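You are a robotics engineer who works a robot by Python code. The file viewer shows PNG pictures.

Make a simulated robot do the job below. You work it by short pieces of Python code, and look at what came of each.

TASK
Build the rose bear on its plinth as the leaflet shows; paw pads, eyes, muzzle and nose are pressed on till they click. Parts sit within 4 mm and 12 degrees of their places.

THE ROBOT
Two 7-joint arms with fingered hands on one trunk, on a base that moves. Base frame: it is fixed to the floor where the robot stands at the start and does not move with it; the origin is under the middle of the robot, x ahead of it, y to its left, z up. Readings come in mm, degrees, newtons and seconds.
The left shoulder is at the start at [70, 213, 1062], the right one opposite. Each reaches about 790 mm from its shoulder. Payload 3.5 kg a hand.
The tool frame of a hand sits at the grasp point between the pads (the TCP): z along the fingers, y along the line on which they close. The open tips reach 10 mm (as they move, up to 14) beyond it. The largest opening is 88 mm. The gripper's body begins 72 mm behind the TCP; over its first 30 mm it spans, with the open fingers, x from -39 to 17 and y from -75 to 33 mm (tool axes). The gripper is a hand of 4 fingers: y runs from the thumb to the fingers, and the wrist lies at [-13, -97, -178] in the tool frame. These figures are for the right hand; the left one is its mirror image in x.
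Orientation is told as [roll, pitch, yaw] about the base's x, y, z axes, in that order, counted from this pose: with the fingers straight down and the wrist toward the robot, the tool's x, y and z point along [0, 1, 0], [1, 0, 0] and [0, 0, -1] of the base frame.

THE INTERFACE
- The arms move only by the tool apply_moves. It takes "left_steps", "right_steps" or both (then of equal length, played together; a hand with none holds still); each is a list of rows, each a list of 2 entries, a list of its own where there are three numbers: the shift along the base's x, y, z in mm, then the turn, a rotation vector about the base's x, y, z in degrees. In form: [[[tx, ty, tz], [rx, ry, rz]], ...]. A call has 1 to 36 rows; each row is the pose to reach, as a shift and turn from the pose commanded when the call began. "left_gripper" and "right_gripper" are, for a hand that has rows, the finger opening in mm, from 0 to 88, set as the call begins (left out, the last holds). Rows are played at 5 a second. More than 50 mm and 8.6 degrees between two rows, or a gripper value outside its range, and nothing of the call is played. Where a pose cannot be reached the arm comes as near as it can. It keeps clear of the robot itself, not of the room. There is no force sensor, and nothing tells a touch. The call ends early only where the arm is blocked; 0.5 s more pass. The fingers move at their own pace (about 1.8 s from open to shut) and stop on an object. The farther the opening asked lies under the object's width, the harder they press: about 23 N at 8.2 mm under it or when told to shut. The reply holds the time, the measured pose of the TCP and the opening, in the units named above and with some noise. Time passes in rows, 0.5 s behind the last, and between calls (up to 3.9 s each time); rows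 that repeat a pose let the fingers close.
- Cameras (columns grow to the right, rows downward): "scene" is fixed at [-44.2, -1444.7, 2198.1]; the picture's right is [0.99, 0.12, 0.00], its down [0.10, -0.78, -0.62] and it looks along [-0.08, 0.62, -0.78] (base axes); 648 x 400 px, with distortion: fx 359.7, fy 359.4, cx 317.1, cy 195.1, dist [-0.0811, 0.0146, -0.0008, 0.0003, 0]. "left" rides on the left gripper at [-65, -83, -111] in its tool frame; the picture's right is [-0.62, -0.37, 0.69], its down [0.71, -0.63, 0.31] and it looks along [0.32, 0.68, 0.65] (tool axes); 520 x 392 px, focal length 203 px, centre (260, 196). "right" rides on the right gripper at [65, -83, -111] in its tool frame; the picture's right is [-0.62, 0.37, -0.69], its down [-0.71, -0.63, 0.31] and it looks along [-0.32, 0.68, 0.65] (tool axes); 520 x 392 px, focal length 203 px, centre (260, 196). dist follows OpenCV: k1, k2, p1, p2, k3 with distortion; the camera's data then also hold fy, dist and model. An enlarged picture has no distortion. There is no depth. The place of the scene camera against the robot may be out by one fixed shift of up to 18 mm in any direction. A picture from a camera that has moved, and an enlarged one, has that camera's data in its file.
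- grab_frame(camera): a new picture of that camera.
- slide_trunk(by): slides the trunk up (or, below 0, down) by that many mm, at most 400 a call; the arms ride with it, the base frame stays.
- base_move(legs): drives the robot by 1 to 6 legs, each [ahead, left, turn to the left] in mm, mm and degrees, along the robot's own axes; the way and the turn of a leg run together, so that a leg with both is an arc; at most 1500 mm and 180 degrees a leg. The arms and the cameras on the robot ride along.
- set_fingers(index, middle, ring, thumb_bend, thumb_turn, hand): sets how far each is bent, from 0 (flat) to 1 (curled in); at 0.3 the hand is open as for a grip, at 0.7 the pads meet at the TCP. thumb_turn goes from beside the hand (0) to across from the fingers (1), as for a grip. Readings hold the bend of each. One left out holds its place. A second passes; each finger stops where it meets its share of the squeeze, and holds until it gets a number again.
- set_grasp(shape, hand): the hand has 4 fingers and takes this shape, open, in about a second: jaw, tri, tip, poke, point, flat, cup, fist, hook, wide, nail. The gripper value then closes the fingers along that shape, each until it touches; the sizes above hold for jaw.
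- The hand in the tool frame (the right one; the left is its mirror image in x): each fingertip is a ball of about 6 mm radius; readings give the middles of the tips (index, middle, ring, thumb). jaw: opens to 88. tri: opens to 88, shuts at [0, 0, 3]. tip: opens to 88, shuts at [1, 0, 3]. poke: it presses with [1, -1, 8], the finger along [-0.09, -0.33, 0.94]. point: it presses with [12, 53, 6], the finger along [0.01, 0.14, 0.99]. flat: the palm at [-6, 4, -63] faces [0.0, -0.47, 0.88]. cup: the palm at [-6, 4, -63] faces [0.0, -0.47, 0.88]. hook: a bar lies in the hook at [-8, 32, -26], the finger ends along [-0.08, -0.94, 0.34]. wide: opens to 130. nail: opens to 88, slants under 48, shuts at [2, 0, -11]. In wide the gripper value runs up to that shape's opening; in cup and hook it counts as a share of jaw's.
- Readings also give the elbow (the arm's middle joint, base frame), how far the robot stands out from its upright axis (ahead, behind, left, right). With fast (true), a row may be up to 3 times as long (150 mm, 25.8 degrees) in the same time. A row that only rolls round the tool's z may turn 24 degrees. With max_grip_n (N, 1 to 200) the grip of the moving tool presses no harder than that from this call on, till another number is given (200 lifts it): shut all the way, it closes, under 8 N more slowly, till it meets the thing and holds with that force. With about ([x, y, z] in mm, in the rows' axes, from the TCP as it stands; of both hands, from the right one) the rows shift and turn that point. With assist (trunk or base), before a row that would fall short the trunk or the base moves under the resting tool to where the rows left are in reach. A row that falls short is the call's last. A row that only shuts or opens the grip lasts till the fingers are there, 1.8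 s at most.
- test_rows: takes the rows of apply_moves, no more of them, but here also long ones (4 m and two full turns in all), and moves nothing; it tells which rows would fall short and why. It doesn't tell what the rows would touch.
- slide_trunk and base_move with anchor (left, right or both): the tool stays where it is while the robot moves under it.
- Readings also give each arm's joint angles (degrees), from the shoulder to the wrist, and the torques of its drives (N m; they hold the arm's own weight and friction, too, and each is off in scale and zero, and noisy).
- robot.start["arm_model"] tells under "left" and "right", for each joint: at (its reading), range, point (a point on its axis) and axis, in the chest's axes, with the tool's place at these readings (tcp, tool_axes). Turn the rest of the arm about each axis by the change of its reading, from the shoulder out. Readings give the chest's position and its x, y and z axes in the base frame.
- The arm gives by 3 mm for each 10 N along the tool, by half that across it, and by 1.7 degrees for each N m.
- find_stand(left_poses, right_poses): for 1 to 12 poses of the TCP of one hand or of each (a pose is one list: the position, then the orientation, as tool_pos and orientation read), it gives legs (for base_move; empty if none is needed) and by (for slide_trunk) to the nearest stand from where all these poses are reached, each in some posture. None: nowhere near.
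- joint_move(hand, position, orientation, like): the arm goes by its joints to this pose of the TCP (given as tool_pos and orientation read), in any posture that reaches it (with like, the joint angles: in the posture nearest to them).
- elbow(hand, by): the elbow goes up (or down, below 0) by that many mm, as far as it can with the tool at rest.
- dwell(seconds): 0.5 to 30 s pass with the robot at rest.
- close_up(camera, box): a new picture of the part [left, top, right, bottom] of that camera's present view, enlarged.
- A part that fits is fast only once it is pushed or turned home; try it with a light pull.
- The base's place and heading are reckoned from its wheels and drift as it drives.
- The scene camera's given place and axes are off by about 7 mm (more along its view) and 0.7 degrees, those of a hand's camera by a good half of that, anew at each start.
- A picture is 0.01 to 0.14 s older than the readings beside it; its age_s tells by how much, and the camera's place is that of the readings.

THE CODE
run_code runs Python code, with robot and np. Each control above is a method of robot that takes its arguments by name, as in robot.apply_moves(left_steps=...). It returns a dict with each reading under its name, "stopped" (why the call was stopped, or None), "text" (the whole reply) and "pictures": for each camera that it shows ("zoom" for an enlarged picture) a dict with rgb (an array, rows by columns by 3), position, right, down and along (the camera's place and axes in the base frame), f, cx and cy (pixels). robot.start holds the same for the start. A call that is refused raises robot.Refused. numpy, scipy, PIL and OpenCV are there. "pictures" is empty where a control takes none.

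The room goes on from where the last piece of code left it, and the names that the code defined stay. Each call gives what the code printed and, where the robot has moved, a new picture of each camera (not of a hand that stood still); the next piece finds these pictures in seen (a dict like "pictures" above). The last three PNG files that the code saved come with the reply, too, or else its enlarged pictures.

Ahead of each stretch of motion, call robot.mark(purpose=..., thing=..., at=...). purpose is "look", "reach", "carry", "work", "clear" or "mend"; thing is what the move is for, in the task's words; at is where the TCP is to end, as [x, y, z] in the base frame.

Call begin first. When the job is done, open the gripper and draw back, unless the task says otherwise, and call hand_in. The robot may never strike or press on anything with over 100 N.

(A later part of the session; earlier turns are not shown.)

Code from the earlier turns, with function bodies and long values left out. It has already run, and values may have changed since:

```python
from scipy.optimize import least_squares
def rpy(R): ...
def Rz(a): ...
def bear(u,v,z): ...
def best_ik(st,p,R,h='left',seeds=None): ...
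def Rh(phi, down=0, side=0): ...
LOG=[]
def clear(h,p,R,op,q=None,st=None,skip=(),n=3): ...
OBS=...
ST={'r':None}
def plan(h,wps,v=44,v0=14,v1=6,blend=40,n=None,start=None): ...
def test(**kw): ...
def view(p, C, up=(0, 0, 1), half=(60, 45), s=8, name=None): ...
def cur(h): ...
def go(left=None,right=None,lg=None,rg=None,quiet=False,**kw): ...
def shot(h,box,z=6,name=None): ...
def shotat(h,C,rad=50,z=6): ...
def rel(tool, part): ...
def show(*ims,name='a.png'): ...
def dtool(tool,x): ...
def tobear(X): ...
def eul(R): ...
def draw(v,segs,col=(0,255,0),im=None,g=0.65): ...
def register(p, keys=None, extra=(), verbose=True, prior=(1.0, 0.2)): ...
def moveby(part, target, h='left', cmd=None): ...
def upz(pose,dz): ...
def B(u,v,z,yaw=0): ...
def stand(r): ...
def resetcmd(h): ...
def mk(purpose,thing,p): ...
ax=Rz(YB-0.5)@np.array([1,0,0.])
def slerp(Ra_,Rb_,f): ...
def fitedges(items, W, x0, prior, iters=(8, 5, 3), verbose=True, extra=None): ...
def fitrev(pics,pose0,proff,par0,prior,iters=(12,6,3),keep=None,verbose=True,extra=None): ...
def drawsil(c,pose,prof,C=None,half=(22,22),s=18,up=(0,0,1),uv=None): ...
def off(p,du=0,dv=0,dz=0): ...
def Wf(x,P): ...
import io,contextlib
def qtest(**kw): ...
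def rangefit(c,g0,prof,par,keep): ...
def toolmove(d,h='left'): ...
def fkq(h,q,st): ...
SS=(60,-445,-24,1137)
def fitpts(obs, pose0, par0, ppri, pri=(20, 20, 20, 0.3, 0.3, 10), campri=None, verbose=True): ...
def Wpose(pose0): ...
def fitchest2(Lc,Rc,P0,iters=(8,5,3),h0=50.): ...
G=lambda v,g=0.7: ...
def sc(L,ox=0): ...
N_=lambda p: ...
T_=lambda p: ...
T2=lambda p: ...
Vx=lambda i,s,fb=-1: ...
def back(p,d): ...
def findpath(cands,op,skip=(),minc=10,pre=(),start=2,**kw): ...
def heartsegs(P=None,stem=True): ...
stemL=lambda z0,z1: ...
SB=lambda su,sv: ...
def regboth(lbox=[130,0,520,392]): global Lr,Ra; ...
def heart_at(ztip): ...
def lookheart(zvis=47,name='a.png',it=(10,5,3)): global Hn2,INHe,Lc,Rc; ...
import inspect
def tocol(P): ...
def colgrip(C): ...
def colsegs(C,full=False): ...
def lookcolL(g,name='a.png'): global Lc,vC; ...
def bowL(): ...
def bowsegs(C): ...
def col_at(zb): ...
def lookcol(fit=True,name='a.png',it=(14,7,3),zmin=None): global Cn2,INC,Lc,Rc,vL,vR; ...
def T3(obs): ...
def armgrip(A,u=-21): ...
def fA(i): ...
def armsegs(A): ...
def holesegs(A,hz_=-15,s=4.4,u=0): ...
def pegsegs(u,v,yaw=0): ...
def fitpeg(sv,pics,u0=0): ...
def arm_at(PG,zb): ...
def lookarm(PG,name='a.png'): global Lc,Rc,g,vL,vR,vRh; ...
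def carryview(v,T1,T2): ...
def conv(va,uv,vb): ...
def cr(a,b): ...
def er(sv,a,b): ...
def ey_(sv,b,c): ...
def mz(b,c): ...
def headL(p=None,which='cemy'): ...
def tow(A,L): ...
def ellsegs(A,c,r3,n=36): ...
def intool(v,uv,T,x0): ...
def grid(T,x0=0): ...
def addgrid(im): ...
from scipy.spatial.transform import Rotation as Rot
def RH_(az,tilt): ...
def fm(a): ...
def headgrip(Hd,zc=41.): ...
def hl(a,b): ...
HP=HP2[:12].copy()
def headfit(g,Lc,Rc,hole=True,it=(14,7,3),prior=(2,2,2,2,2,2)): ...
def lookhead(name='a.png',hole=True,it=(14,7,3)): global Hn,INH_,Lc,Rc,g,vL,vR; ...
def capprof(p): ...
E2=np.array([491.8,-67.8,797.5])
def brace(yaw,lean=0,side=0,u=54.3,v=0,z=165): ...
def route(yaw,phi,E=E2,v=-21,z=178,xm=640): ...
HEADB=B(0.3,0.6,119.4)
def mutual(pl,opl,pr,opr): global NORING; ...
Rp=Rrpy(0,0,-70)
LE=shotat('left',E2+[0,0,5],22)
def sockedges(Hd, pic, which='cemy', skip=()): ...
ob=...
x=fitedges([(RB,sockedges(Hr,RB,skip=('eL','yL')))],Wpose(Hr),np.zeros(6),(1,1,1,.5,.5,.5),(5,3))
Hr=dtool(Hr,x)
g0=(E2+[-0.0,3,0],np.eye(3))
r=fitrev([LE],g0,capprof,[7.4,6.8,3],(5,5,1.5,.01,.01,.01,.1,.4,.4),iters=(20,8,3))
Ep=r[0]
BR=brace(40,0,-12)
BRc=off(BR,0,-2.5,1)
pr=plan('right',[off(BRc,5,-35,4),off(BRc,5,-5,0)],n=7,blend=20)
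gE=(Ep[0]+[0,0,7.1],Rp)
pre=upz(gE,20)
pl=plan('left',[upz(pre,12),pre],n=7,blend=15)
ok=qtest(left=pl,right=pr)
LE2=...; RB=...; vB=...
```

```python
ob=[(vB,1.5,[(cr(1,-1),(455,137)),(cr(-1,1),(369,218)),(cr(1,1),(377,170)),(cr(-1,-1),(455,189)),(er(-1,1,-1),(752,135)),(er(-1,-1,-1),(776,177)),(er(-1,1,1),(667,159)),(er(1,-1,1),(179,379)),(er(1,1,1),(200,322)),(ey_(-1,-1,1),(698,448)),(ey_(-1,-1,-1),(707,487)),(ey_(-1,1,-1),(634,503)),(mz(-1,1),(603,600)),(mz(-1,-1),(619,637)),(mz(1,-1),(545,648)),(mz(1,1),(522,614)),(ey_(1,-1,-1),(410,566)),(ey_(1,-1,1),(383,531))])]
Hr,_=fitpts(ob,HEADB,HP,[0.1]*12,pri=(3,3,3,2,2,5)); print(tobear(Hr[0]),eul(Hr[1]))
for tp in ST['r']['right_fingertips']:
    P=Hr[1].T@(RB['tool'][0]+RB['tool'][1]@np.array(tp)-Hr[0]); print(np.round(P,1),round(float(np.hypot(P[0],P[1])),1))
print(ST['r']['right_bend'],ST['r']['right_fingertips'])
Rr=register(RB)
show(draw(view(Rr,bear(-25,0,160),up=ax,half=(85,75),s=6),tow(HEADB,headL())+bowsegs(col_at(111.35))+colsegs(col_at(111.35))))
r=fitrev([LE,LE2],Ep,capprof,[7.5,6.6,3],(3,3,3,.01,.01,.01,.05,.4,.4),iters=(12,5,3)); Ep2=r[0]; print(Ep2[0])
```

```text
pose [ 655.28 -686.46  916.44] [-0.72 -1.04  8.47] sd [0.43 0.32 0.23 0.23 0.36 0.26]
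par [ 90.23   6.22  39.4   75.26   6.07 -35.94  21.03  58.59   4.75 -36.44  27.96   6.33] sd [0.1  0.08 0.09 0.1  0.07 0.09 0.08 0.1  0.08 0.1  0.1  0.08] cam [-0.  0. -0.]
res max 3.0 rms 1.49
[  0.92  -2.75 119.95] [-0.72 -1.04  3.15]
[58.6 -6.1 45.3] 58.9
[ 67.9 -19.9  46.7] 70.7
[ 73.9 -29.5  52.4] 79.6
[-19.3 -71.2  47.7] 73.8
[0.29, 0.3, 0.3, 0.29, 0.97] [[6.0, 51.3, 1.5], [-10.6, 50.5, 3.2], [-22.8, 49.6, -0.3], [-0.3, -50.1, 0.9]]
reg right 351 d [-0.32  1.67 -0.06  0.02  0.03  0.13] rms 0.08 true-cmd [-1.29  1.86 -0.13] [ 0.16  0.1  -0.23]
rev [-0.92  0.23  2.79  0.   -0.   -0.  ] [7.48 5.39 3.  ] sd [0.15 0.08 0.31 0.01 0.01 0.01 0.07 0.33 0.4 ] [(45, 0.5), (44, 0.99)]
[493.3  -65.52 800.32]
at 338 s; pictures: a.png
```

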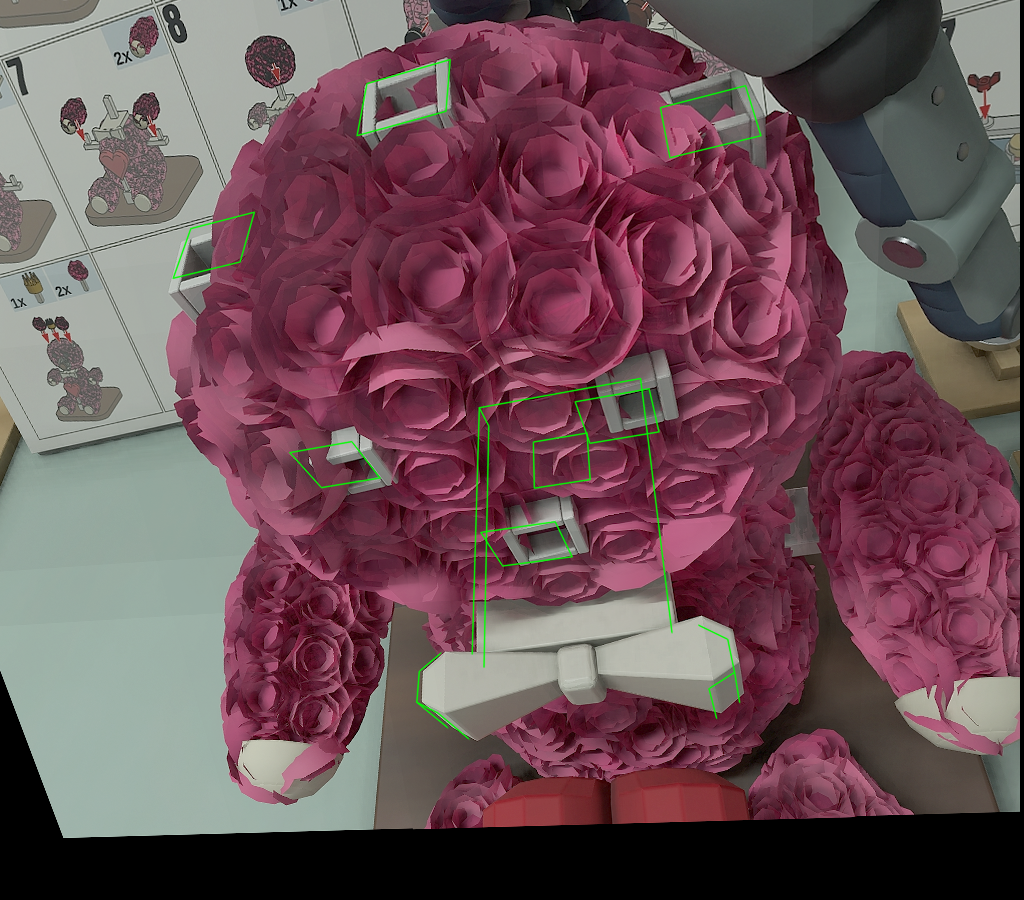

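```python
Ep=(np.array([493.5,-65.55,799.6]),np.eye(3)); gE=(Ep[0]+[0,0,7.0],Rp)
tgt=moveby(LE2['tool'],gE); rows=plan('left',[tgt],v=10,v0=8,v1=4)
mk('reach','eye',tgt[0]); go(left=rows,lg=26)
LE3=shotat('left',Ep[0]+[0,0,5],22); print(rel(LE3['tool'],Ep)[0],ST['r']['left_fingertips'])
EPAR=[7.55,6.5,3.0]
show(drawsil(LE3,Ep,capprof(EPAR),C=Ep[0]+[0,0,4],half=(22,22)))
```

```text
t 339.0 left [491.91 -66.09 806.2 ] [-0.1, 0.2, -69.9] err [-2.27 -0.95  0.03] [0.25 0.17 0.22] open 25.9 q [149, 62, -66, 94, -49, -34, -103] chest 1140.6
[0.74 0.45 6.73] [[-7.2, 19.2, 3.2], [7.2, 18.8, 2.9], [20.1, -6.2, -47.1], [-0.6, -19.4, 2.8]]
at 339 s; pictures: scene, left, a.png
```

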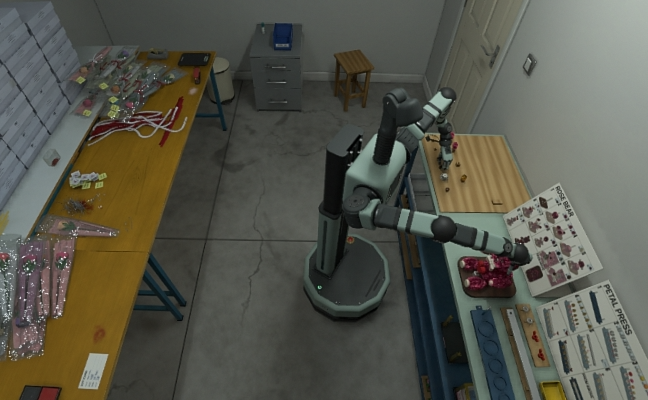

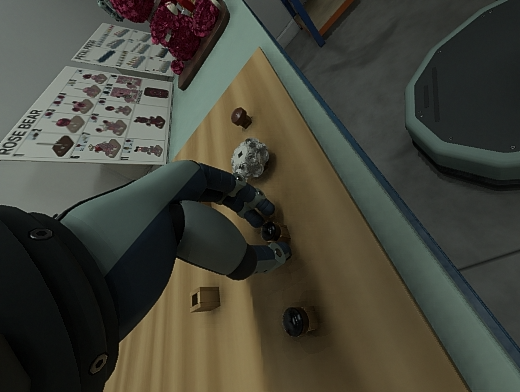

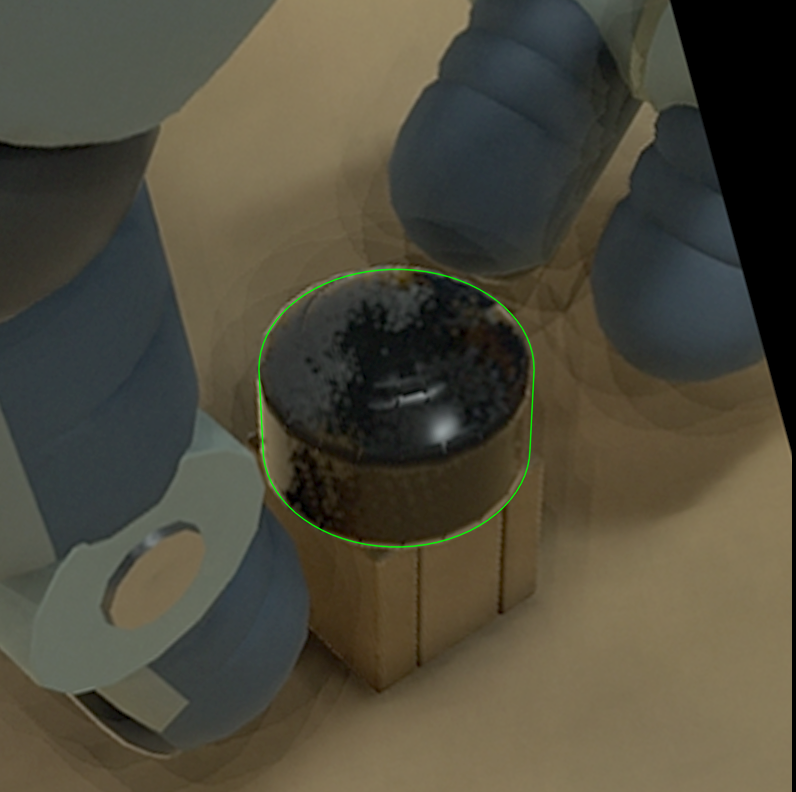

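```python
t=toolmove(np.array([0.6,0.3,0])) if False else (cur('left')[0]+cur('left')[1]@np.array([0.6,0.3,0]),cur('left')[1])
mk('reach','eye',t[0]); go(left=[t]*4,lg=0,max_grip_n=10); print(ST['r']['left_fingertips'])
LE4=shotat('left',Ep[0]+[0,0,5],22)
Eg=rangefit(LE4,Ep,capprof,EPAR,None) if False else fitrev([LE4],Ep,lambda p:capprof(EPAR),[0.],(1,1,0.5,.01,.01,.01,1),iters=(8,4,3))[0]
INE=rel(LE4['tool'],Eg); print(INE[0])
show(drawsil(LE4,Eg,capprof(EPAR),C=Ep[0]+[0,0,4],half=(22,22)))
OBS.pop('eye2')
def sockpose(Hd,k):
    p=HP; c={'yR':(p[5],-p[6],p[7]),'yL':(p[5],p[6],p[7]),'m':(p[9],0,p[10])}[k]
    return Hd[0]+Hd[1]@np.array(c),-Hd[1][:,0]
Hm=(Hr[0]+np.array([-0.32,1.67,-0.06]),Hr[1]); S0,n0=sockpose(Hm,'yR'); print(tobear(S0))
Rq=Hm[1]@B(0,0,0)[1].T@Rh(115,0)
def pushpose(S,n,gap,Rq,inh): return (S+n*gap-Rq@inh[0],Rq)
tE=pushpose(S0,n0,8.4+9,Rq,INE); c0=cur('left'); print(tobear(tE[0]))
cands=[[upz(c0,45),(np.array([xm,-300,930.]),slerp(c0[1],Rq,.35)),(bear(-82,v1,178),slerp(c0[1],Rq,.85)),back(tE,18),tE] for xm,v1 in ((630,100),(650,90),(610,110))]
p_=findpath(cands,16,skip=('head',),minc=6,start=3)
print([clear('left',*p,16,n=1)[0][:2] for p in p_]); print([mutual(p,16,cur('right'),88)[0] for p in p_])
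```

```text
t 340.9 left [493.81 -64.89 805.3 ] [-0.1, 0.2, -69.9] err [-1.04  0.34 -0.87] [0.25 0.17 0.22] open 3.4 q [149, 62, -66, 94, -49, -34, -102] chest 1140.6
[[-7.7, 8.8, 4.6], [7.1, 8.2, 3.1], [21.1, -6.3, -50.4], [1.3, -11.7, 2.8]]
rev [ 1.68 -0.89 -1.39  0.    0.    0.  ] [0.] sd [0.8  0.58 1.07 0.01 0.01 0.01 1.  ] [(26, 0.67)]
[0.68 1.51 7.57]
[-35.09 -23.29 178.06]
[-60.1  -23.   177.61]
0 21 (36.1, 'bow', 1) [(19.1, 'board', 18), (33.3, 'muzzle', 1), (38.4, 'muzzle', 0)] (False, "test: left hand would fall short: row 14 (row 14: the arm would meet the robot's body; short by 28.0 mm and 5.")
1 22 (36.1, 'bow', 1) [(18.8, 'board', 18), (32.8, 'muzzle', 1), (39.0, 'muzzle', 0)] (False, "test: left hand would fall short: row 15 (row 15: the arm would meet the robot's body; short by 18.0 mm and 3.")
2 21 (36.1, 'bow', 1) [(19.0, 'board', 18), (33.1, 'muzzle', 1), (38.4, 'muzzle', 0)] (False, "test: left hand would fall short: row 13 (row 13: the arm would meet the robot's body; short by 18.0 mm and 3.")
Traceback (most recent call last):
  File "code281", line 17, in <module>
    print([clear('left',*p,16,n=1)[0][:2] for p in p_]); print([mutual(p,16,cur('right'),88)[0] for p in p_])
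                                                   ^^
TypeError: 'NoneType' object is not iterable
at 341 s; pictures: scene, left, a.png
```

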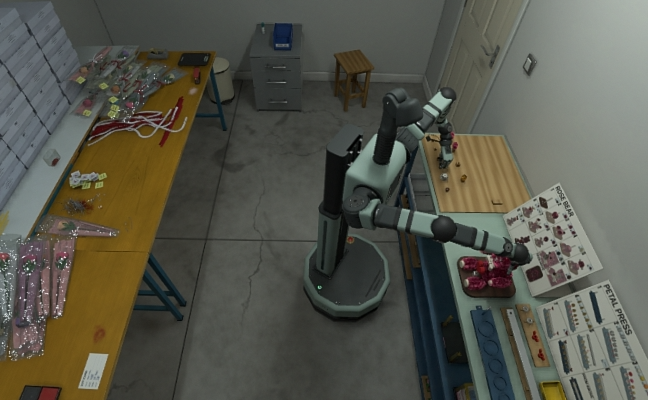

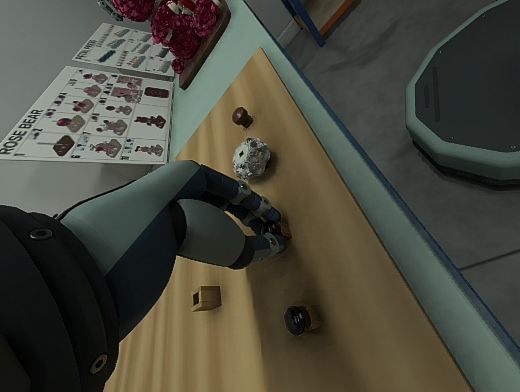

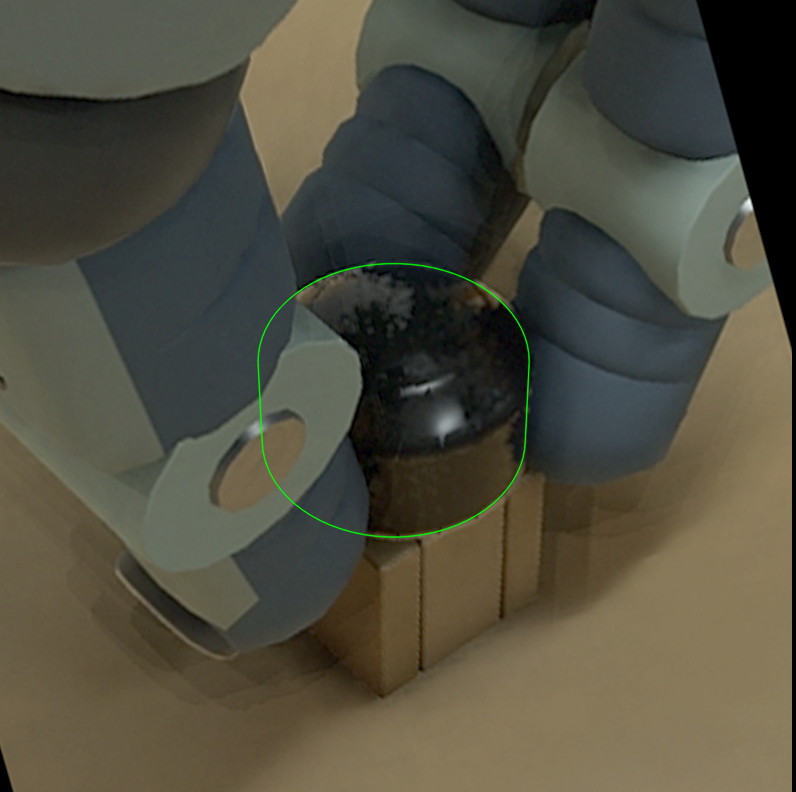

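```python
INE=(np.array([0.2,0.0,6.6]),Rp.T@np.eye(3))
tE=pushpose(S0,n0,8.4+9,Rq,INE)
def carrycands(c0,tE,lift=45):
    out=[]
    for f2,u2,v2_,dz in ((.65,-75,95,0),(.75,-70,110,0),(.55,-78,80,5),(.8,-55,150,0),(.9,-60,130,0),(.7,-70,100,25),(.7,-80,90,-10),(1,-50,150,0)):
        for f1,xm in ((.3,640),(.45,680),(.15,600)):
            z=tobear(tE[0])[2]
            out.append([upz(c0,lift),(np.array([xm,-300,925.]),slerp(c0[1],tE[1],f1)),(bear(u2,v2_,z+dz),slerp(c0[1],tE[1],f2)),back(tE,14),tE])
    return out
good=[]
for i,w in enumerate(carrycands(c0,tE)):
    p=plan('left',w,v=44,v0=8,v1=8,blend=50); ok=qtest(left=list(p)+[back(tE,-20)])
    if ok[0]: good.append((i,len(p),min(clear('left',*q,16,n=1)[0] for q in p[3:-3]),p))
    else: print(i,ok[1][30:100])
print([g_[:3] for g_ in good])
```

```text
0 rt: row 16 (row 16: the arm would meet the robot's body; short by 30.0
1 rt: row 18 (row 18: the arm would meet the robot's body; short by 21.0
2 rt: row 15 (row 15: the arm would meet the robot's body; short by 28.0
3 rt: row 15 (row 15: the arm would meet the robot's body; short by 28.0
4 rt: row 16 (row 16: the arm would meet the robot's body; short by 31.0
5 rt: row 15 (row 15: the arm would meet the robot's body; short by 11.0
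6 rt: row 18 (row 18: the arm would meet the robot's body; short by 18.0
7 rt: row 19 (row 19: the arm would meet the robot's body; short by 17.0
8 rt: row 17 (row 17: the arm would meet the robot's body; short by 27.0
9 rt: row 15 (row 15: the arm would meet the robot's body; short by 19.0
10 rt: row 15 (row 15: the arm would meet the robot's body; short by 28.0
11 rt: row 15 (row 15: the arm would meet the robot's body; short by 19.0
12 rt: row 15 (row 15: the arm would meet the robot's body; short by 22.0
13 rt: row 15 (row 15: the arm would meet the robot's body; short by 31.0
14 rt: row 15 (row 15: the arm would meet the robot's body; short by 8.0 
15 rt: row 16 (row 16: the arm would meet the robot's body; short by 18.0
16 rt: row 17 (row 17: the arm would meet the robot's body; short by 10.0
17 rt: row 16 (row 16: the arm would meet the robot's body; short by 37.0
18 rt: row 16 (row 16: the arm would meet the robot's body; short by 43.0
19 rt: row 17 (row 17: the arm would meet the robot's body; short by 38.0
20 rt: row 15 (row 15: the arm would meet the robot's body; short by 29.0
21 rt: row 15, 18 (row 15: the arm would meet the robot's body; short by 
22 rt: row 17 (row 17: the arm would meet the robot's body; short by 6.0 
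23 rt: row 16, 20 (row 16: the arm would meet the robot's body; short by 
[]
at 341 s; pictures: scene
```

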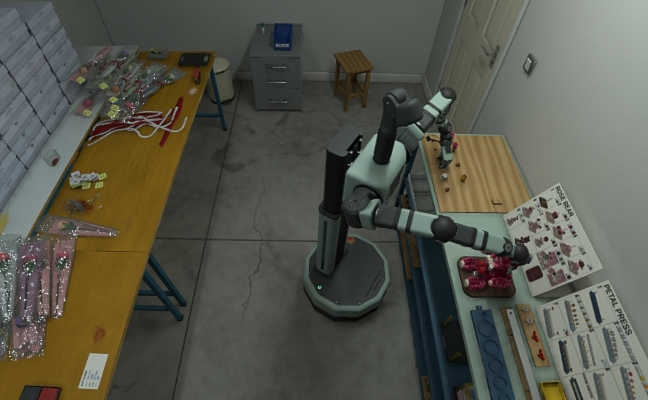

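```python
def ftest(**kw):
    b=io.StringIO()
    with contextlib.redirect_stdout(b): ok=test(**kw)
    return ok,b.getvalue().strip()
w=carrycands(c0,tE)[14]; p=plan('left',w,v=44,v0=8,v1=8,blend=50)
print(ftest(left=p)); print([ (tobear(q[0]).round().tolist(),np.round(rpy(q[1])).tolist()) for q in p[12:17]])
print('long',ftest(left=w))
p2=plan('left',w,v=26,v0=8,v1=8,blend=50); print(len(p2),ftest(left=p2[:36]))
for q in p[10:]: print(fm(best_ik(SS,q[0],q[1])))
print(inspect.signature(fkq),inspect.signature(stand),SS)
```

```text
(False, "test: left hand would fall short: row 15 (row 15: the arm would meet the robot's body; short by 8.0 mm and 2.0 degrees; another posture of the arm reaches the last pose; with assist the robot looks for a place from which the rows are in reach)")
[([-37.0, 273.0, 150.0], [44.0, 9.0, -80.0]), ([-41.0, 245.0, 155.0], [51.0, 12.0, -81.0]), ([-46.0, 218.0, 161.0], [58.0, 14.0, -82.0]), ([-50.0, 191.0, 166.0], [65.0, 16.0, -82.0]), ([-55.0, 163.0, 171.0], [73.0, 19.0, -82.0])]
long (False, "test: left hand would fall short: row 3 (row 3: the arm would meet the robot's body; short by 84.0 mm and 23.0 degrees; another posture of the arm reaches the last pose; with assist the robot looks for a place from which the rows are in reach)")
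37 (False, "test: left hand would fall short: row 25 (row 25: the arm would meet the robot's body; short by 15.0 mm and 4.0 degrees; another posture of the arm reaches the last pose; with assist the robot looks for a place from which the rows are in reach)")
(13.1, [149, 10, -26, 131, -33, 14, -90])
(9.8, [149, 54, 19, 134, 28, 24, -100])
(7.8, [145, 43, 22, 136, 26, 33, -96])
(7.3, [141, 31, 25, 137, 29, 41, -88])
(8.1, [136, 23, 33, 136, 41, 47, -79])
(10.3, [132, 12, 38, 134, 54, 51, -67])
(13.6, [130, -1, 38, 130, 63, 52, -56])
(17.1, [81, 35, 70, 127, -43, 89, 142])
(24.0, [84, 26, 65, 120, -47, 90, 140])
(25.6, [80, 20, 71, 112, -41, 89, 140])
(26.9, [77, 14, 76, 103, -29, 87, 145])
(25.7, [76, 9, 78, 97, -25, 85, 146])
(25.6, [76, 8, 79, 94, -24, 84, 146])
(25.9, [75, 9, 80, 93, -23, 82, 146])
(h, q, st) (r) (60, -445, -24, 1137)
at 341 s; pictures: scene
```

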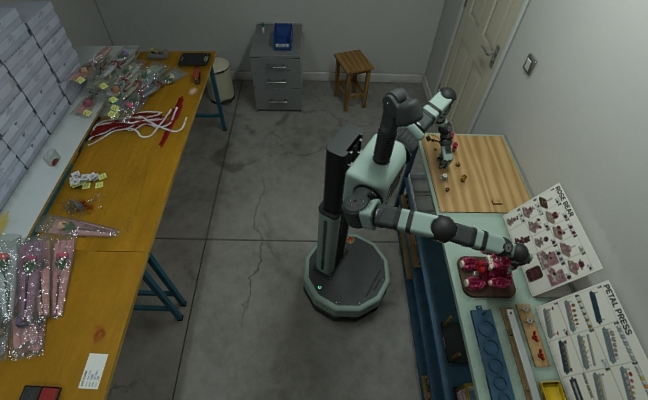

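```python
import time
rng=np.random.default_rng(1)
def randpath(c0,tE,lift=45):
    z=tobear(tE[0])[2]
    f1=rng.uniform(0,0.4); f2=rng.uniform(0.3,0.8); yw1=rng.uniform(-25,35); yw2=rng.uniform(-20,25)
    w1=(np.array([rng.uniform(580,720),-320,rng.uniform(880,960)]),Rz(yw1)@slerp(c0[1],tE[1],f1))
    w2=(bear(rng.uniform(-110,-55),rng.uniform(60,150),z+rng.uniform(-35,40)),Rz(yw2)@slerp(c0[1],tE[1],f2))
    return [upz(c0,lift),w1,w2,back(tE,14),tE],np.round([f1,f2,yw1,yw2,w1[0][0],w1[0][2],*tobear(w2[0])],2).tolist()
def search(c0,tE,op,N=60,want=4,gen=randpath,extra=20,minc=12):
    good=[]; t0=time.time(); n=0
    while n<N and len(good)<want and time.time()-t0<150:
        w,par=gen(c0,tE); p=plan('left',w,v=44,v0=8,v1=8,blend=50,start=c0)
        if len(p)>30: continue
        cl=min(clear('left',*q,op,n=1)[0] for q in p[3:-4]); mu=min(mutual(q,op,cur('right'),88)[0] for q in p[-12:])
        if cl[0]<minc or mu<12: continue
        n+=1; ok,tx=ftest(left=list(p)+[back(tE,-extra)])
        if ok: good.append((len(p),cl,mu,par,p))
    print(n,'tests',round(time.time()-t0)); [print(g_[:4]) for g_ in good]
    return good
good=search(c0,tE,16)
```

```text
60 tests 89
at 341 s; pictures: scene
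```

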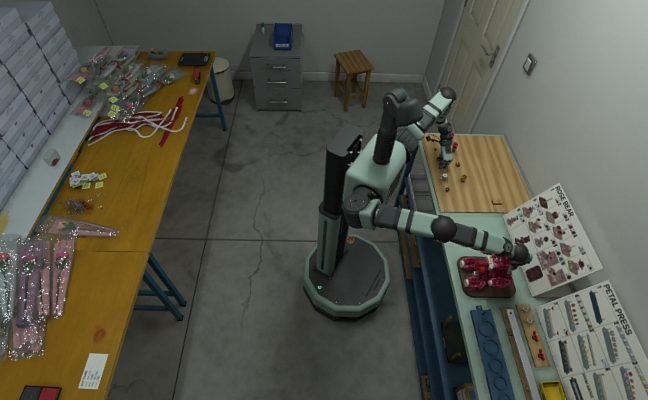

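```python
for phi in (100,110,120,130):
    Rq_=Rh(phi,0); v=-21;z=178
    rt=[upz(c0,60),(np.array([640,-300,930.]),slerp(Rp,Rq_,.35)),(bear(-80,v+130,z),slerp(Rp,Rq_,.8)),(bear(-80,v,z),Rq_),(bear(-40,v,z),Rq_)]
    print(phi,ftest(left=rt)[1][:170])
for f in (.4,.5,.6,.7,.8,.9,1.0):
    print(f,[ftest(left=[upz(c0,60),(np.array([660,-300,930.]),slerp(Rp,Rq,.2)),(bear(-40,180,178),slerp(Rp,Rq,.3)),(bear(-70,v,178),slerp(Rp,Rq,.3)),(bear(-70,v,178),slerp(Rp,Rq,f))])[0] for v in (120,60,20,-21)])
print(ST['r']['left_elbow'],ST['r']['left_joint angles'],robot.start['arm_model']['left']['point'][:2])
```

```text
100 test: left hand would fall short: row 3 (row 3: the arm would meet the robot's body; short by 99.0 mm and 14.0 degrees; another posture of the arm reaches the last pose; 
110 test: left hand would fall short: row 3 (row 3: the arm would meet the robot's body; short by 108.0 mm and 15.0 degrees; another posture of the arm reaches the last pose;
120 test: left hand would fall short: row 3 (row 3: the arm would meet the robot's body; short by 87.0 mm and 13.0 degrees; another posture of the arm reaches the last pose; 
130 test: left hand would fall short: row 3 (row 3: the arm would meet the robot's body; short by 96.0 mm and 15.0 degrees; another posture of the arm reaches the last pose; 
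0.4 [True, True, True, True]
0.5 [True, True, True, True]
0.6 [True, False, False, False]
0.7 [False, False, True, False]
0.8 [False, True, True, True]
0.9 [False, True, True, True]
1.0 [False, True, True, False]
[391.1, -62.2, 1233.6] [148.9, 61.5, -66.4, 94.3, -49.3, -33.9, -102.4] [[67.4, 146.4, 0.2], [67.4, 213.9, 0.1]]
at 341 s; pictures: scene
```

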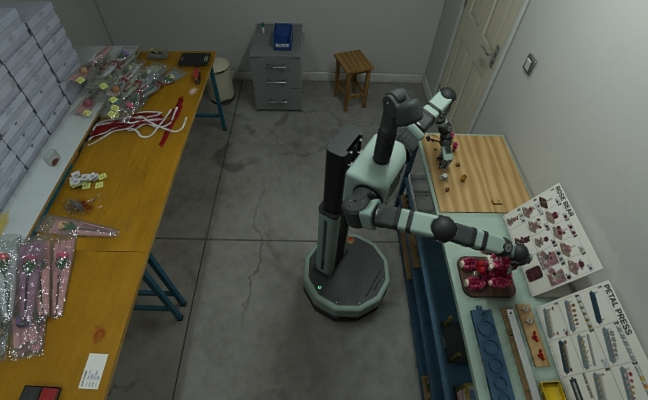

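```python
for l in LOG:
    if l.get('time_s') in (126.5,129.5,137.3,140.2,183.7,186.0,192.6): print(l['time_s'],l['left_tool_pos'],l['left_orientation'],l['left_joint angles'],l['left_elbow'],l['robot x, y, heading'],l['chest position'][2])
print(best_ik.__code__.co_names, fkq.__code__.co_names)
o_=fkq('left',np.array(ST['r']['left_joint angles']),SS); print(type(o_),len(o_),[np.round(a,1) for a in o_])
print(np.round(robot.start['arm_model']['left']['point'],0),np.round(robot.start['arm_model']['left']['axis'],2),robot.start['arm_model']['left']['at'])
```

```text
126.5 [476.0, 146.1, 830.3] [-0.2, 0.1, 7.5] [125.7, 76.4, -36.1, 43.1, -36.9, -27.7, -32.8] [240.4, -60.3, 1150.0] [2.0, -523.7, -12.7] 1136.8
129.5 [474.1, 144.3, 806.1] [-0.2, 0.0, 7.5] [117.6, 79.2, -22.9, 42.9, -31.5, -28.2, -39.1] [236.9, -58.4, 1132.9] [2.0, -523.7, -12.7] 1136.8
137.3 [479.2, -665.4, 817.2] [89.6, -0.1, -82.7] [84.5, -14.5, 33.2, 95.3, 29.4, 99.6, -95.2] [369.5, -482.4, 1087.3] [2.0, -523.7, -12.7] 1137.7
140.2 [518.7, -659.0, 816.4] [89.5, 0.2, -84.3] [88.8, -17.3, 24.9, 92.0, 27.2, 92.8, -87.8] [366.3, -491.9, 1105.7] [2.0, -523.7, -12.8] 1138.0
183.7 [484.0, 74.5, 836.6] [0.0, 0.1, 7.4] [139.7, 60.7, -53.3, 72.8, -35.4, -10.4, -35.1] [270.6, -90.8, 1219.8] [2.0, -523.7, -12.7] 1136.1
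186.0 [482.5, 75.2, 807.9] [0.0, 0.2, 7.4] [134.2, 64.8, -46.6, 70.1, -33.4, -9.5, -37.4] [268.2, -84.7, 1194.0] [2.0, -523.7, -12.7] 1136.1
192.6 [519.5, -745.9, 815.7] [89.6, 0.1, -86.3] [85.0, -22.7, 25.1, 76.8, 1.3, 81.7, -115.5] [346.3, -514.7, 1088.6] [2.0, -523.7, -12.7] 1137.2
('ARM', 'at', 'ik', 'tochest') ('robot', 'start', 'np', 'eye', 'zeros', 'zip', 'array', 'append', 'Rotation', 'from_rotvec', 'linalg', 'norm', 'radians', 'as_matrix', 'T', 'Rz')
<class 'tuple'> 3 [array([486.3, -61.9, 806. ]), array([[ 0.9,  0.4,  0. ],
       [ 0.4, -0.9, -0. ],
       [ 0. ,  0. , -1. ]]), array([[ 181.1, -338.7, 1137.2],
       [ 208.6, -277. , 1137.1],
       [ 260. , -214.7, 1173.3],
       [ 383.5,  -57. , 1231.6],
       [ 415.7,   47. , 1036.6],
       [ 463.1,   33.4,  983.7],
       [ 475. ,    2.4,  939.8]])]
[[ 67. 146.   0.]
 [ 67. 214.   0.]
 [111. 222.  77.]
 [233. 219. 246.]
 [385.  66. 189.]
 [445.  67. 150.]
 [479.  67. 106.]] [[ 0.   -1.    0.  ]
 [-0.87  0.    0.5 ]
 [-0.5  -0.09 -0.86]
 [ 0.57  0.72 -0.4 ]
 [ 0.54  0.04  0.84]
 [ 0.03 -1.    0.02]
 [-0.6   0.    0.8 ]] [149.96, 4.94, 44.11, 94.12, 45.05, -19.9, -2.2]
at 341 s; pictures: none, as the robot has not moved
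```

```python
RNG=np.array(robot.start['arm_model']['left']['range'])
def ikfix(p,R,q0,j,val):
    idx=[i for i in range(7) if i!=j]
    def res(x):
        q=np.array(q0,float); q[idx]=x; q[j]=val; P,Rr,_=fkq('left',q,SS)
        return np.r_[(P-p)/10,Rot.from_matrix(Rr@R.T).as_rotvec()*10]
    s=least_squares(res,np.array(q0,float)[idx],x_scale=20,max_nfev=40); q=np.array(q0,float); q[idx]=s.x; q[j]=val
    return q,s.cost
def segd(P,A,B_):
    d=B_-A; t=np.clip((P-A)@d/(d@d),0,1); return np.linalg.norm(P-A-t*d)
def sweep(p,R,q0,vals):
    q=np.array(q0,float)
    for v in vals:
        q,c=ikfix(p,R,q,2,v); J=fkq('left',q,SS)[2]; cam=p+R@np.array([-65,-83,-111])
        mg=np.min(np.minimum(q-RNG[:,0],RNG[:,1]-q))
        if c<1e-3: print('  ',np.round(q).astype(int).tolist(),'mg',round(mg),'elbow',np.round(J[3]).astype(int).tolist(),'cam-forearm',round(segd(cam,J[3],J[4])),round(segd(cam,J[4],J[5])))
for nm,P,R in (('f.6 v20',bear(-70,20,178),slerp(Rp,Rq,.6)),('final115',bear(-45,-21,178),Rq),('final100',bear(-45,-21,178),Rh(100,0)),('final90',bear(-45,-21,178),Rh(90,0))):
    print(nm); sweep(P,R,[120,-10,10,100,30,50,-80],range(10,100,12))
```

```text
f.6 v20
   [150, -45, 10, 102, 3, 10, -35] mg -22 elbow [238, -522, 1301] cam-forearm 163 103
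   [145, -32, 22, 102, 19, 12, -45] mg -9 elbow [290, -492, 1324] cam-forearm 164 103
   [138, -19, 34, 101, 34, 16, -56] mg 4 elbow [346, -460, 1325] cam-forearm 166 103
   [130, -9, 46, 99, 47, 21, -65] mg 14 elbow [395, -433, 1307] cam-forearm 169 103
   [121, -1, 58, 98, 58, 27, -73] mg 22 elbow [433, -412, 1276] cam-forearm 171 103
   [112, 4, 70, 96, 67, 34, -81] mg 17 elbow [459, -398, 1239] cam-forearm 173 103
   [103, 7, 82, 94, 75, 41, -87] mg 9 elbow [475, -390, 1199] cam-forearm 174 103
   [94, 8, 94, 92, 82, 49, -93] mg 2 elbow [483, -388, 1159] cam-forearm 173 103
final115
   [129, -51, 10, 90, 40, 24, -54] mg -28 elbow [258, -554, 1230] cam-forearm 170 103
   [125, -39, 22, 89, 49, 31, -65] mg -16 elbow [307, -535, 1244] cam-forearm 172 103
   [120, -28, 34, 87, 57, 40, -77] mg -5 elbow [358, -511, 1242] cam-forearm 174 103
   [113, -18, 46, 86, 62, 49, -90] mg 5 elbow [401, -484, 1226] cam-forearm 174 103
   [105, -10, 58, 85, 64, 59, -103] mg 13 elbow [435, -458, 1198] cam-forearm 171 103
   [97, -2, 70, 86, 62, 68, -119] mg 21 elbow [460, -431, 1163] cam-forearm 163 103
   [86, 7, 82, 90, 40, 78, -154] mg 18 elbow [481, -391, 1111] cam-forearm 138 103
final100
   [124, -49, 10, 92, 48, 38, -39] mg -26 elbow [274, -554, 1221] cam-forearm 171 103
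   [122, -37, 22, 91, 54, 45, -51] mg -14 elbow [324, -532, 1235] cam-forearm 174 103
   [117, -25, 34, 90, 58, 54, -65] mg -2 elbow [374, -503, 1233] cam-forearm 176 103
   [110, -13, 46, 90, 58, 63, -82] mg 10 elbow [420, -469, 1217] cam-forearm 174 103
   [102, -1, 58, 93, 45, 73, -111] mg 22 elbow [462, -423, 1185] cam-forearm 165 103
   [77, 11, 70, 93, -45, 72, -214] mg -42 elbow [481, -366, 1063] cam-forearm 96 93
   [66, 10, 82, 91, -56, 65, -237] mg -65 elbow [462, -365, 1012] cam-forearm 95 92
   [56, 8, 94, 90, -59, 58, -251] mg -79 elbow [438, -367, 973] cam-forearm 102 96
final90
   [118, -47, 10, 89, 59, 43, -27] mg -24 elbow [289, -554, 1205] cam-forearm 169 103
   [116, -36, 22, 88, 64, 52, -38] mg -13 elbow [334, -534, 1215] cam-forearm 172 103
   [112, -25, 34, 88, 66, 62, -52] mg -2 elbow [380, -506, 1213] cam-forearm 174 103
   [107, -13, 46, 89, 60, 72, -73] mg 10 elbow [425, -470, 1201] cam-forearm 173 103
   [62, 9, 82, 88, -65, 57, -237] mg -65 elbow [452, -369, 995] cam-forearm 105 97
   [53, 7, 94, 88, -63, 50, -247] mg -75 elbow [430, -366, 961] cam-forearm 112 101
at 341 s; pictures: none, as the robot has not moved
```

```python
qn=np.array(ST['r']['left_joint angles']); Pn,Rn,_=fkq('left',qn,SS); dP=c0[0]-Pn; print(dP)
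lift=upz(c0,45); qa,_=ikfix(lift[0]-dP,lift[1],qn,2,qn[2]-3)
def simj(qa,qb,n=12,op=16):
    out=[]
    for t in np.linspace(0,1,n):
        q=qa+(qb-qa)*t; P,R,J=fkq('left',q,SS); P=P+dP*(1-t)
        out.append((np.round(P).astype(int).tolist(),tobear(P).round().astype(int).tolist(),clear('left',P,R,op,n=1)[0][:2],mutual((P,R),op,cur('right'),88)[0]))
    return out
for tgt,q3 in (((bear(-78,25,178),Rq),62),((bear(-85,-15,178),Rq),64)):
    qb,c=ikfix(tgt[0],tgt[1],[105,-5,58,95,64,59,-103],2,q3); print(np.round(qa),np.round(qb),c)
    for o_ in simj(qa,qb): print('  ',o_)
```

```text
[ 8.52 -3.36  0.13]
[134.  53. -69.  91. -72. -32. -89.] [104.  -9.  62.  98.  90.  63. -79.] 5.540256086722079e-18
   ([497, -66, 849], [-99, 630, 52], (44.7, 'muzzle'), 609.5)
   ([562, -80, 831], [-36, 609, 35], (27.0, 'crown'), 571.6)
   ([620, -105, 819], [19, 579, 23], (7.7, 'crown'), 531.1)
   ([668, -141, 812], [64, 539, 16], (11.9, 'board'), 484.6)
   ([705, -187, 811], [97, 490, 14], (8.9, 'board'), 431.6)
   ([730, -243, 815], [116, 432, 18], (-0.6, 'crest'), 366.7)
   ([740, -308, 824], [120, 367, 28], (21.1, 'board'), 296.9)
   ([735, -378, 840], [109, 297, 44], (42.2, 'table'), 233.5)
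   ([715, -453, 863], [83, 224, 67], (63.1, 'table'), 164.4)
   ([681, -528, 893], [41, 153, 96], (1.7, 'armL'), 112.1)
   ([633, -600, 930], [-13, 85, 133], (1.9, 'head'), 91.4)
   ([574, -666, 974], [-78, 25, 178], (21.4, 'head'), 50.9)
[134.  53. -69.  91. -72. -32. -89.] [102. -13.  64.  88.  82.  62. -90.] 1.083225061768038e-24
   ([497, -66, 849], [-99, 630, 52], (44.7, 'muzzle'), 609.5)
   ([569, -81, 835], [-29, 608, 39], (24.5, 'crown'), 569.0)
   ([635, -109, 827], [35, 574, 31], (19.5, 'crown'), 523.7)
   ([692, -152, 825], [87, 526, 28], (24.3, 'board'), 471.2)
   ([736, -207, 827], [126, 467, 30], (23.3, 'crest'), 410.4)
   ([764, -274, 833], [147, 398, 36], (18.1, 'crest'), 341.9)
   ([773, -349, 843], [150, 322, 46], (9.7, 'leaflet'), 265.4)
   ([764, -428, 857], [133, 244, 61], (34.6, 'leaflet'), 186.2)
   ([736, -507, 877], [98, 168, 80], (22.5, 'armL'), 112.9)
   ([692, -582, 902], [47, 98, 106], (-9.9, 'armL'), 66.7)
   ([636, -649, 935], [-15, 36, 138], (-25.6, 'head'), 62.4)
   ([571, -707, 974], [-85, -15, 178], (30.8, 'head'), 49.6)
at 341 s; pictures: none, as the robot has not moved
```

```python
def ikfixs(p,R,q0,val,st):
    idx=[0,1,3,4,5,6]
    def res(x):
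        q=np.array(q0,float); q[idx]=x; q[2]=val; P,Rr,_=fkq('left',q,st)
        return np.r_[(P-p)/10,Rot.from_matrix(Rr@R.T).as_rotvec()*10]
    s=least_squares(res,np.array(q0,float)[idx],x_scale=20,max_nfev=25,method='lm'); q=np.array(q0,float); q[idx]=s.x; q[2]=val
    return q,s.cost
def margA(p,R,st=SS):
    q=np.array([120,-25,30,95,55,45,-60.]); best=(-99,None); n=0
    for v in (30,38,46,52,58,64,70,78):
        q2,c=ikfixs(p,R,q,v,st)
        if c>1e-3: continue
        q=q2; mg=np.min(np.minimum(q-RNG[:,0],RNG[:,1]-q))
        if mg>best[0]: best=(mg,q)
    return best
t0=time.time()
for phi in (80,90,100,110):
    print(phi,[[round(margA(bear(u,v,178),Rh(phi,0))[0]) for v in (-21,21,60)] for u in (-45,-62,-80)],round(time.time()-t0))
```

```text
80 [[8, -10, 16], [7, 5, 14], [-8, 8, 10]] 7
90 [[18, 14, -10], [11, -4, 21], [6, 14, 18]] 11
100 [[22, 27, 12], [24, 15, -3], [25, -2, 20]] 14
110 [[28, 33, 25], [23, 34, 5], [24, 5, -1]] 19
at 341 s; pictures: none, as the robot has not moved
```

```python
AMD=robot.start['arm_model']
def mkfk(h):
    m=AMD[h]; at=np.radians(m['at']); Pt=np.array(m['point'],float); Ax=np.array(m['axis'],float); Ax/=np.linalg.norm(Ax,axis=1)[:,None]
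    K=[np.array([[0,-a[2],a[1]],[a[2],0,-a[0]],[-a[1],a[0],0]]) for a in Ax]; K2=[k@k for k in K]
    P0,R0,_=fkq(h,np.array(m['at']),(0,0,0,0))
    def fk(q):
        R=np.eye(3); t=np.zeros(3); A=np.zeros((7,3)); O=np.zeros((7,3)); d=np.radians(q)-at
        for i in range(7):
            A[i]=R@Ax[i]; O[i]=R@Pt[i]+t; Ri=np.eye(3)+np.sin(d[i])*K[i]+(1-np.cos(d[i]))*K2[i]
            t=t+R@(Pt[i]-Ri@Pt[i]); R=R@Ri
        p=R@P0+t; J=np.vstack([np.cross(A,p-O).T/200,A.T])
        return p,R@R0,J,O
    return fk
FK={h:mkfk(h) for h in('left','right')}
def toch(p,R,st): Z=Rz(st[2]); return Z.T@(p-np.array([st[0],st[1],st[3]])),Z.T@R
def solve(h,q,p,R,it=12):
    for k in range(it):
        P,Rr,J,O=FK[h](q); E=R@Rr.T; e=np.r_[(p-P)/200,0.5*np.array([E[2,1]-E[1,2],E[0,2]-E[2,0],E[1,0]-E[0,1]])]
        if np.abs(e).max()<2e-4 and np.trace(E)>2.9: return q,J,O,True
        dq=J.T@np.linalg.solve(J@J.T+1e-4*np.eye(6),e); q=q+np.degrees(dq)*min(1,0.4/np.abs(dq).max())
    return q,J,O,False
def selfmotion(h,p,R,q0,st=SS,n=45,step=4):
    p,R=toch(p,R,st); q,J,O,ok=solve(h,np.array(q0,float),p,R,40)
    if not ok: return []
    rg=np.array(AMD[h]['range']); out=[]
    for sg in(1,-1):
        qq=q.copy(); JJ=J; prev=None; L=[]
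        for k in range(n):
            nv=np.linalg.svd(JJ)[2][-1]
            if prev is None: nv=nv*sg*np.sign(nv[2]+1e-9)
            elif nv@prev<0: nv=-nv
            prev=nv; qq,JJ,OO,ok=solve(h,qq+nv*step,p,R)
            if not ok: break
            L.append((float(np.min(np.minimum(qq-rg[:,0],rg[:,1]-qq))),qq.copy(),OO))
        out=L[::-1] if sg==1 else out+[(float(np.min(np.minimum(q-rg[:,0],rg[:,1]-q))),q,O)]+L
    return out
def bestA(p,R,st=SS,q0=(110,-15,46,92,58,58,-80)):
    L=selfmotion('left',p,R,q0,st)
    if not L: return (-99,None)
    m=max(L,key=lambda a:a[0]); return round(m[0]),np.round(m[1]).astype(int).tolist(),sum(a[0]>3 for a in L)
print(FK['left'](qn)[0],toch(*fkq('left',qn,SS)[:2],SS)[0])
t0=time.time()
for phi in (80,90,100,110,120):
    for u in (-45,-62,-80):
        print(phi,u,[bestA(bear(u,v,178),Rh(phi,0)) for v in (-21,21,60)])
print(time.time()-t0)
```

```text
[ 233.63  523.42 -330.96] [ 233.63  523.42 -330.96]
80 -45 [(22, [100, -1, 40, 93, -24, 85, -144], 46), (25, [105, 2, 44, 103, 20, 90, -105], 48), (21, [111, 2, 33, 111, -1, 94, -114], 43)]
80 -62 [(21, [101, -2, 45, 96, -1, 88, -127], 46), (22, [105, 1, 41, 105, 0, 93, -121], 43), (18, [110, 2, 35, 113, -1, 97, -117], 43)]
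80 -80 [(21, [100, -2, 50, 97, 12, 91, -119], 44), (19, [104, 0, 42, 107, -1, 96, -124], 41), (15, [108, 2, 38, 115, 1, 100, -118], 43)]
90 -45 [(27, [99, 4, 51, 95, -2, 81, -143], 39), (30, [104, 7, 44, 105, -6, 84, -140], 48), (27, [109, 8, 39, 113, 0, 88, -129], 44)]
90 -62 [(26, [98, 3, 52, 97, -3, 83, -145], 40), (28, [103, 7, 47, 107, 0, 87, -137], 40), (24, [108, 8, 41, 115, 1, 91, -131], 41)]
90 -80 [(26, [97, 3, 54, 99, -3, 86, -146], 42), (25, [102, 6, 49, 109, -1, 90, -140], 34), (21, [106, 8, 44, 117, 1, 94, -133], 42)]
100 -45 [(30, [96, 7, 62, 95, 19, 77, -142], 33), (35, [99, 12, 59, 105, 22, 80, -136], 40), (33, [103, 12, 59, 111, 50, 82, -108], 46)]
100 -62 [(29, [94, 6, 65, 97, 21, 80, -142], 35), (32, [97, 10, 65, 105, 43, 83, -121], 43), (0, [117, -23, 34, 109, 84, 61, -35], 0)]
100 -80 [(29, [92, 6, 68, 99, 25, 83, -142], 38), (28, [94, 12, 66, 109, 23, 87, -142], 31), (-6, [118, -29, 33, 111, 88, 57, -27], 0)]
110 -45 [(30, [93, 7, 72, 93, 38, 73, -141], 31), (36, [94, 13, 72, 103, 45, 76, -135], 35), (33, [95, 19, 72, 111, 49, 79, -130], 41)]
110 -62 [(29, [90, 7, 76, 95, 41, 77, -143], 32), (35, [89, 13, 78, 105, 49, 80, -136], 38), (31, [87, 20, 80, 113, 51, 84, -137], 30)]
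110 -80 [(29, [86, 6, 81, 96, 44, 81, -143], 34), (30, [84, 13, 85, 106, 53, 85, -139], 29), (2, [119, -19, 42, 112, 82, 56, -52], 0)]
120 -45 [(28, [91, 5, 80, 89, 54, 70, -142], 30), (26, [86, 13, 86, 100, 58, 75, -144], 34), (23, [80, 21, 93, 109, 61, 80, -148], 40)]
120 -62 [(26, [86, 4, 86, 91, 58, 74, -144], 30), (23, [79, 13, 94, 102, 61, 81, -149], 37), (18, [72, 20, 102, 111, 63, 85, -154], 25)]
120 -80 [(24, [80, 4, 93, 92, 60, 80, -148], 32), (19, [72, 11, 101, 103, 65, 87, -152], 21), (8, [120, -15, 47, 112, 76, 51, -71], 5)]
6.508188486099243
at 341 s; pictures: none, as the robot has not moved
```

```python
res_=[]
for phi in (90,80):
    Rq=Hm[1]@B(0,0,0)[1].T@Rh(phi,0); tE=pushpose(S0,n0,8.4+9,Rq,INE)
    for i,w in enumerate(carrycands(c0,tE)):
        if i%3==1: continue
        p=plan('left',w,v=44,v0=8,v1=8,blend=50); ok,tx=ftest(left=list(p)+[back(tE,-20)])
        if ok: res_.append((phi,i,len(p),min(clear('left',*q,16,n=1)[0] for q in p[3:-3]),min(mutual(q,16,cur('right'),88)[0] for q in p[-10:]),p))
        else: print(phi,i,tx[33:110])
print([r_[:5] for r_ in res_])
```

```text
90 0  row 16, 20, 21, 22, 23 (row 16: the arm would meet the robot's body; short b
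90 2  row 14, 19, 20, 21, 22 (row 14: the arm would meet the robot's body; short b
90 3  row 15, 17, 18, 19, 20, 21, 22 (row 15: the arm would meet the robot's body;
90 5  row 14, 17, 18, 19, 20, 21, 22 (row 14: the arm would meet the robot's body;
90 6  row 17, 21, 22, 23, 24 (row 17: the arm would meet the robot's body; short b
90 8  row 17, 21, 22, 23, 24 (row 17: the arm would meet the robot's body; short b
90 9  row 16, 17, 18, 19, 20, 21, 22, 23 (row 16: the arm would meet the robot's b
90 11  row 15 (row 15: the arm would meet the robot's body; short by 7.0 mm and 2.0
90 14  row 17, 18, 19, 20, 21, 22, 23, 24, 25 (row 17: the arm would meet the robot
90 15  row 16, 19, 20, 21, 22 (row 16: the arm would meet the robot's body; short b
90 17  row 15, 19, 20, 21, 22 (row 15: the arm would meet the robot's body; short b
90 18  row 15, 18, 19, 20, 21, 22, 23 (row 15: the arm would meet the robot's body;
90 20  row 15, 18, 19, 20, 21, 22 (row 15: the arm would meet the robot's body; sho
90 21  row 15, 16, 17, 18, 19 (row 15: joint 5, 7 at its end (1 is at the shoulder)
90 23  row 16, 17, 18, 19 (row 16: the arm can't take that pose from this posture; 
80 0  row 16, 18, 19, 20, 21, 22, 23, 24 (row 16: the arm would meet the robot's b
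80 2  row 14, 18, 19, 20, 21, 22, 23 (row 14: the arm would meet the robot's body;
80 3  row 16, 17, 18, 19, 20, 21, 22 (row 16: the arm would meet the robot's body;
80 5  row 14, 16, 17, 18, 19, 20, 21, 22 (row 14: the arm would meet the robot's b
80 6  row 17, 20, 21, 22, 23, 24, 25 (row 17: the arm would meet the robot's body;
80 8  row 16, 20, 21, 22, 23, 24, 25 (row 16: the arm would meet the robot's body;
80 11  row 15 (row 15: the arm can't take that pose from this posture; short by 8.0
80 12  row 14, 15, 16, 17, 18 (row 14: joint 5, 7 at its end (1 is at the shoulder)
80 15  row 15, 18, 19, 20, 21, 22, 23 (row 15: the arm would meet the robot's body;
80 17  row 15, 18, 19, 20, 21, 22, 23 (row 15: the arm would meet the robot's body;
80 18  row 16, 17, 18, 19, 20, 21, 22, 23 (row 16: the arm would meet the robot's b
80 20  row 14, 17, 18, 19, 20, 21, 22, 23 (row 14: the arm would meet the robot's b
80 21  row 15, 16, 17, 18, 19, 20, 21, 22, 23, 24 (row 15: joint 5, 7 at its end (1
80 23  row 15, 16, 17, 18, 19, 20, 21, 22, 23 (row 15: joint 5, 7 at its end (1 is 
[(90, 12, 22, (13.1, 'head', 0), 36.6), (80, 9, 22, (13.3, 'head', 0), 32.0), (80, 14, 24, (13.8, 'head', 0), 33.5)]
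at 341 s; pictures: scene
```

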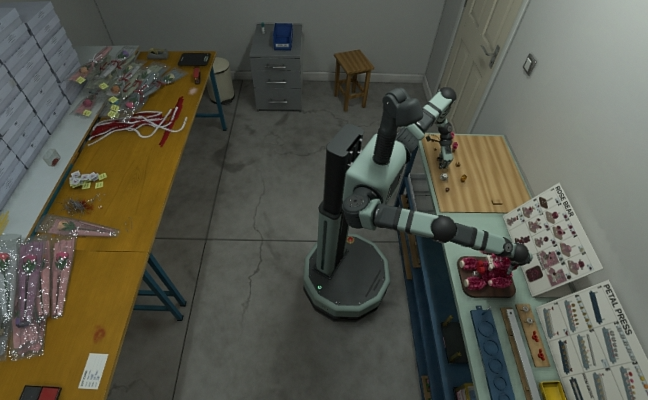

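```python
Rq=Hm[1]@B(0,0,0)[1].T@Rh(90,0); tE=pushpose(S0,n0,8.4+9,Rq,INE)
def path2(c0,tE,ph1,dn1,x1,ph2,dn2,u2,v2,lift=45,z1=925.):
    z=tobear(tE[0])[2]
    return [upz(c0,lift),(np.array([x1,-300,z1]),Rh(ph1,dn1)),(bear(u2,v2,z),Rh(ph2,dn2)),(off(back(tE,14),0,25,0)[0],tE[1]),back(tE,10),tE]
res_=[]; t0=time.time()
for ph2,dn2 in ((60,20),(70,15),(80,10),(90,5),(60,35),(75,30),(100,20),(110,35)):
    row=[]
    for u2,v2_ in ((-45,160),(-65,120),(-75,80)):
        for x1 in (640,690):
            w=path2(c0,tE,(75+ph2)/2,62,x1,ph2,dn2,u2,v2_); p=plan('left',w,v=44,v0=8,v1=8,blend=50)
            ok,tx=ftest(left=list(p)+[back(tE,-20)]); row.append(int(ok))
            if ok: res_.append(((ph2,dn2,u2,v2_,x1),len(p),min(clear('left',*q,16,n=1)[0] for q in p[3:-3]),p))
    print(ph2,dn2,row,round(time.time()-t0))
print([r_[:3] for r_ in res_])
```

```text
60 20 [0, 0, 0, 0, 1, 1] 5
70 15 [0, 0, 0, 0, 1, 1] 10
80 10 [0, 0, 0, 1, 1, 1] 15
90 5 [0, 0, 1, 1, 1, 1] 19
60 35 [1, 1, 0, 0, 0, 0] 26
75 30 [1, 1, 0, 0, 0, 0] 33
100 20 [0, 0, 0, 0, 0, 0] 40
110 35 [0, 0, 0, 0, 0, 0] 48
[((60, 20, -75, 80, 640), 24, (16.6, 'head', 0)), ((60, 20, -75, 80, 690), 25, (16.6, 'head', 0)), ((70, 15, -75, 80, 640), 23, (16.5, 'head', 0)), ((70, 15, -75, 80, 690), 24, (16.5, 'head', 0)), ((80, 10, -65, 120, 690), 22, (15.1, 'head', 0)), ((80, 10, -75, 80, 640), 21, (16.5, 'head', 0)), ((80, 10, -75, 80, 690), 22, (16.5, 'head', 0)), ((90, 5, -65, 120, 640), 22, (15.0, 'head', 0)), ((90, 5, -65, 120, 690), 23, (15.1, 'head', 0)), ((90, 5, -75, 80, 640), 21, (16.4, 'head', 0)), ((90, 5, -75, 80, 690), 22, (16.4, 'head', 0)), ((60, 35, -45, 160, 640), 23, (13.0, 'head', 0)), ((60, 35, -45, 160, 690), 24, (13.0, 'head', 0)), ((75, 30, -45, 160, 640), 22, (14.1, 'head', 0)), ((75, 30, -45, 160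, 690), 23, (14.1, 'head', 0))]
at 341 s; pictures: scene
```

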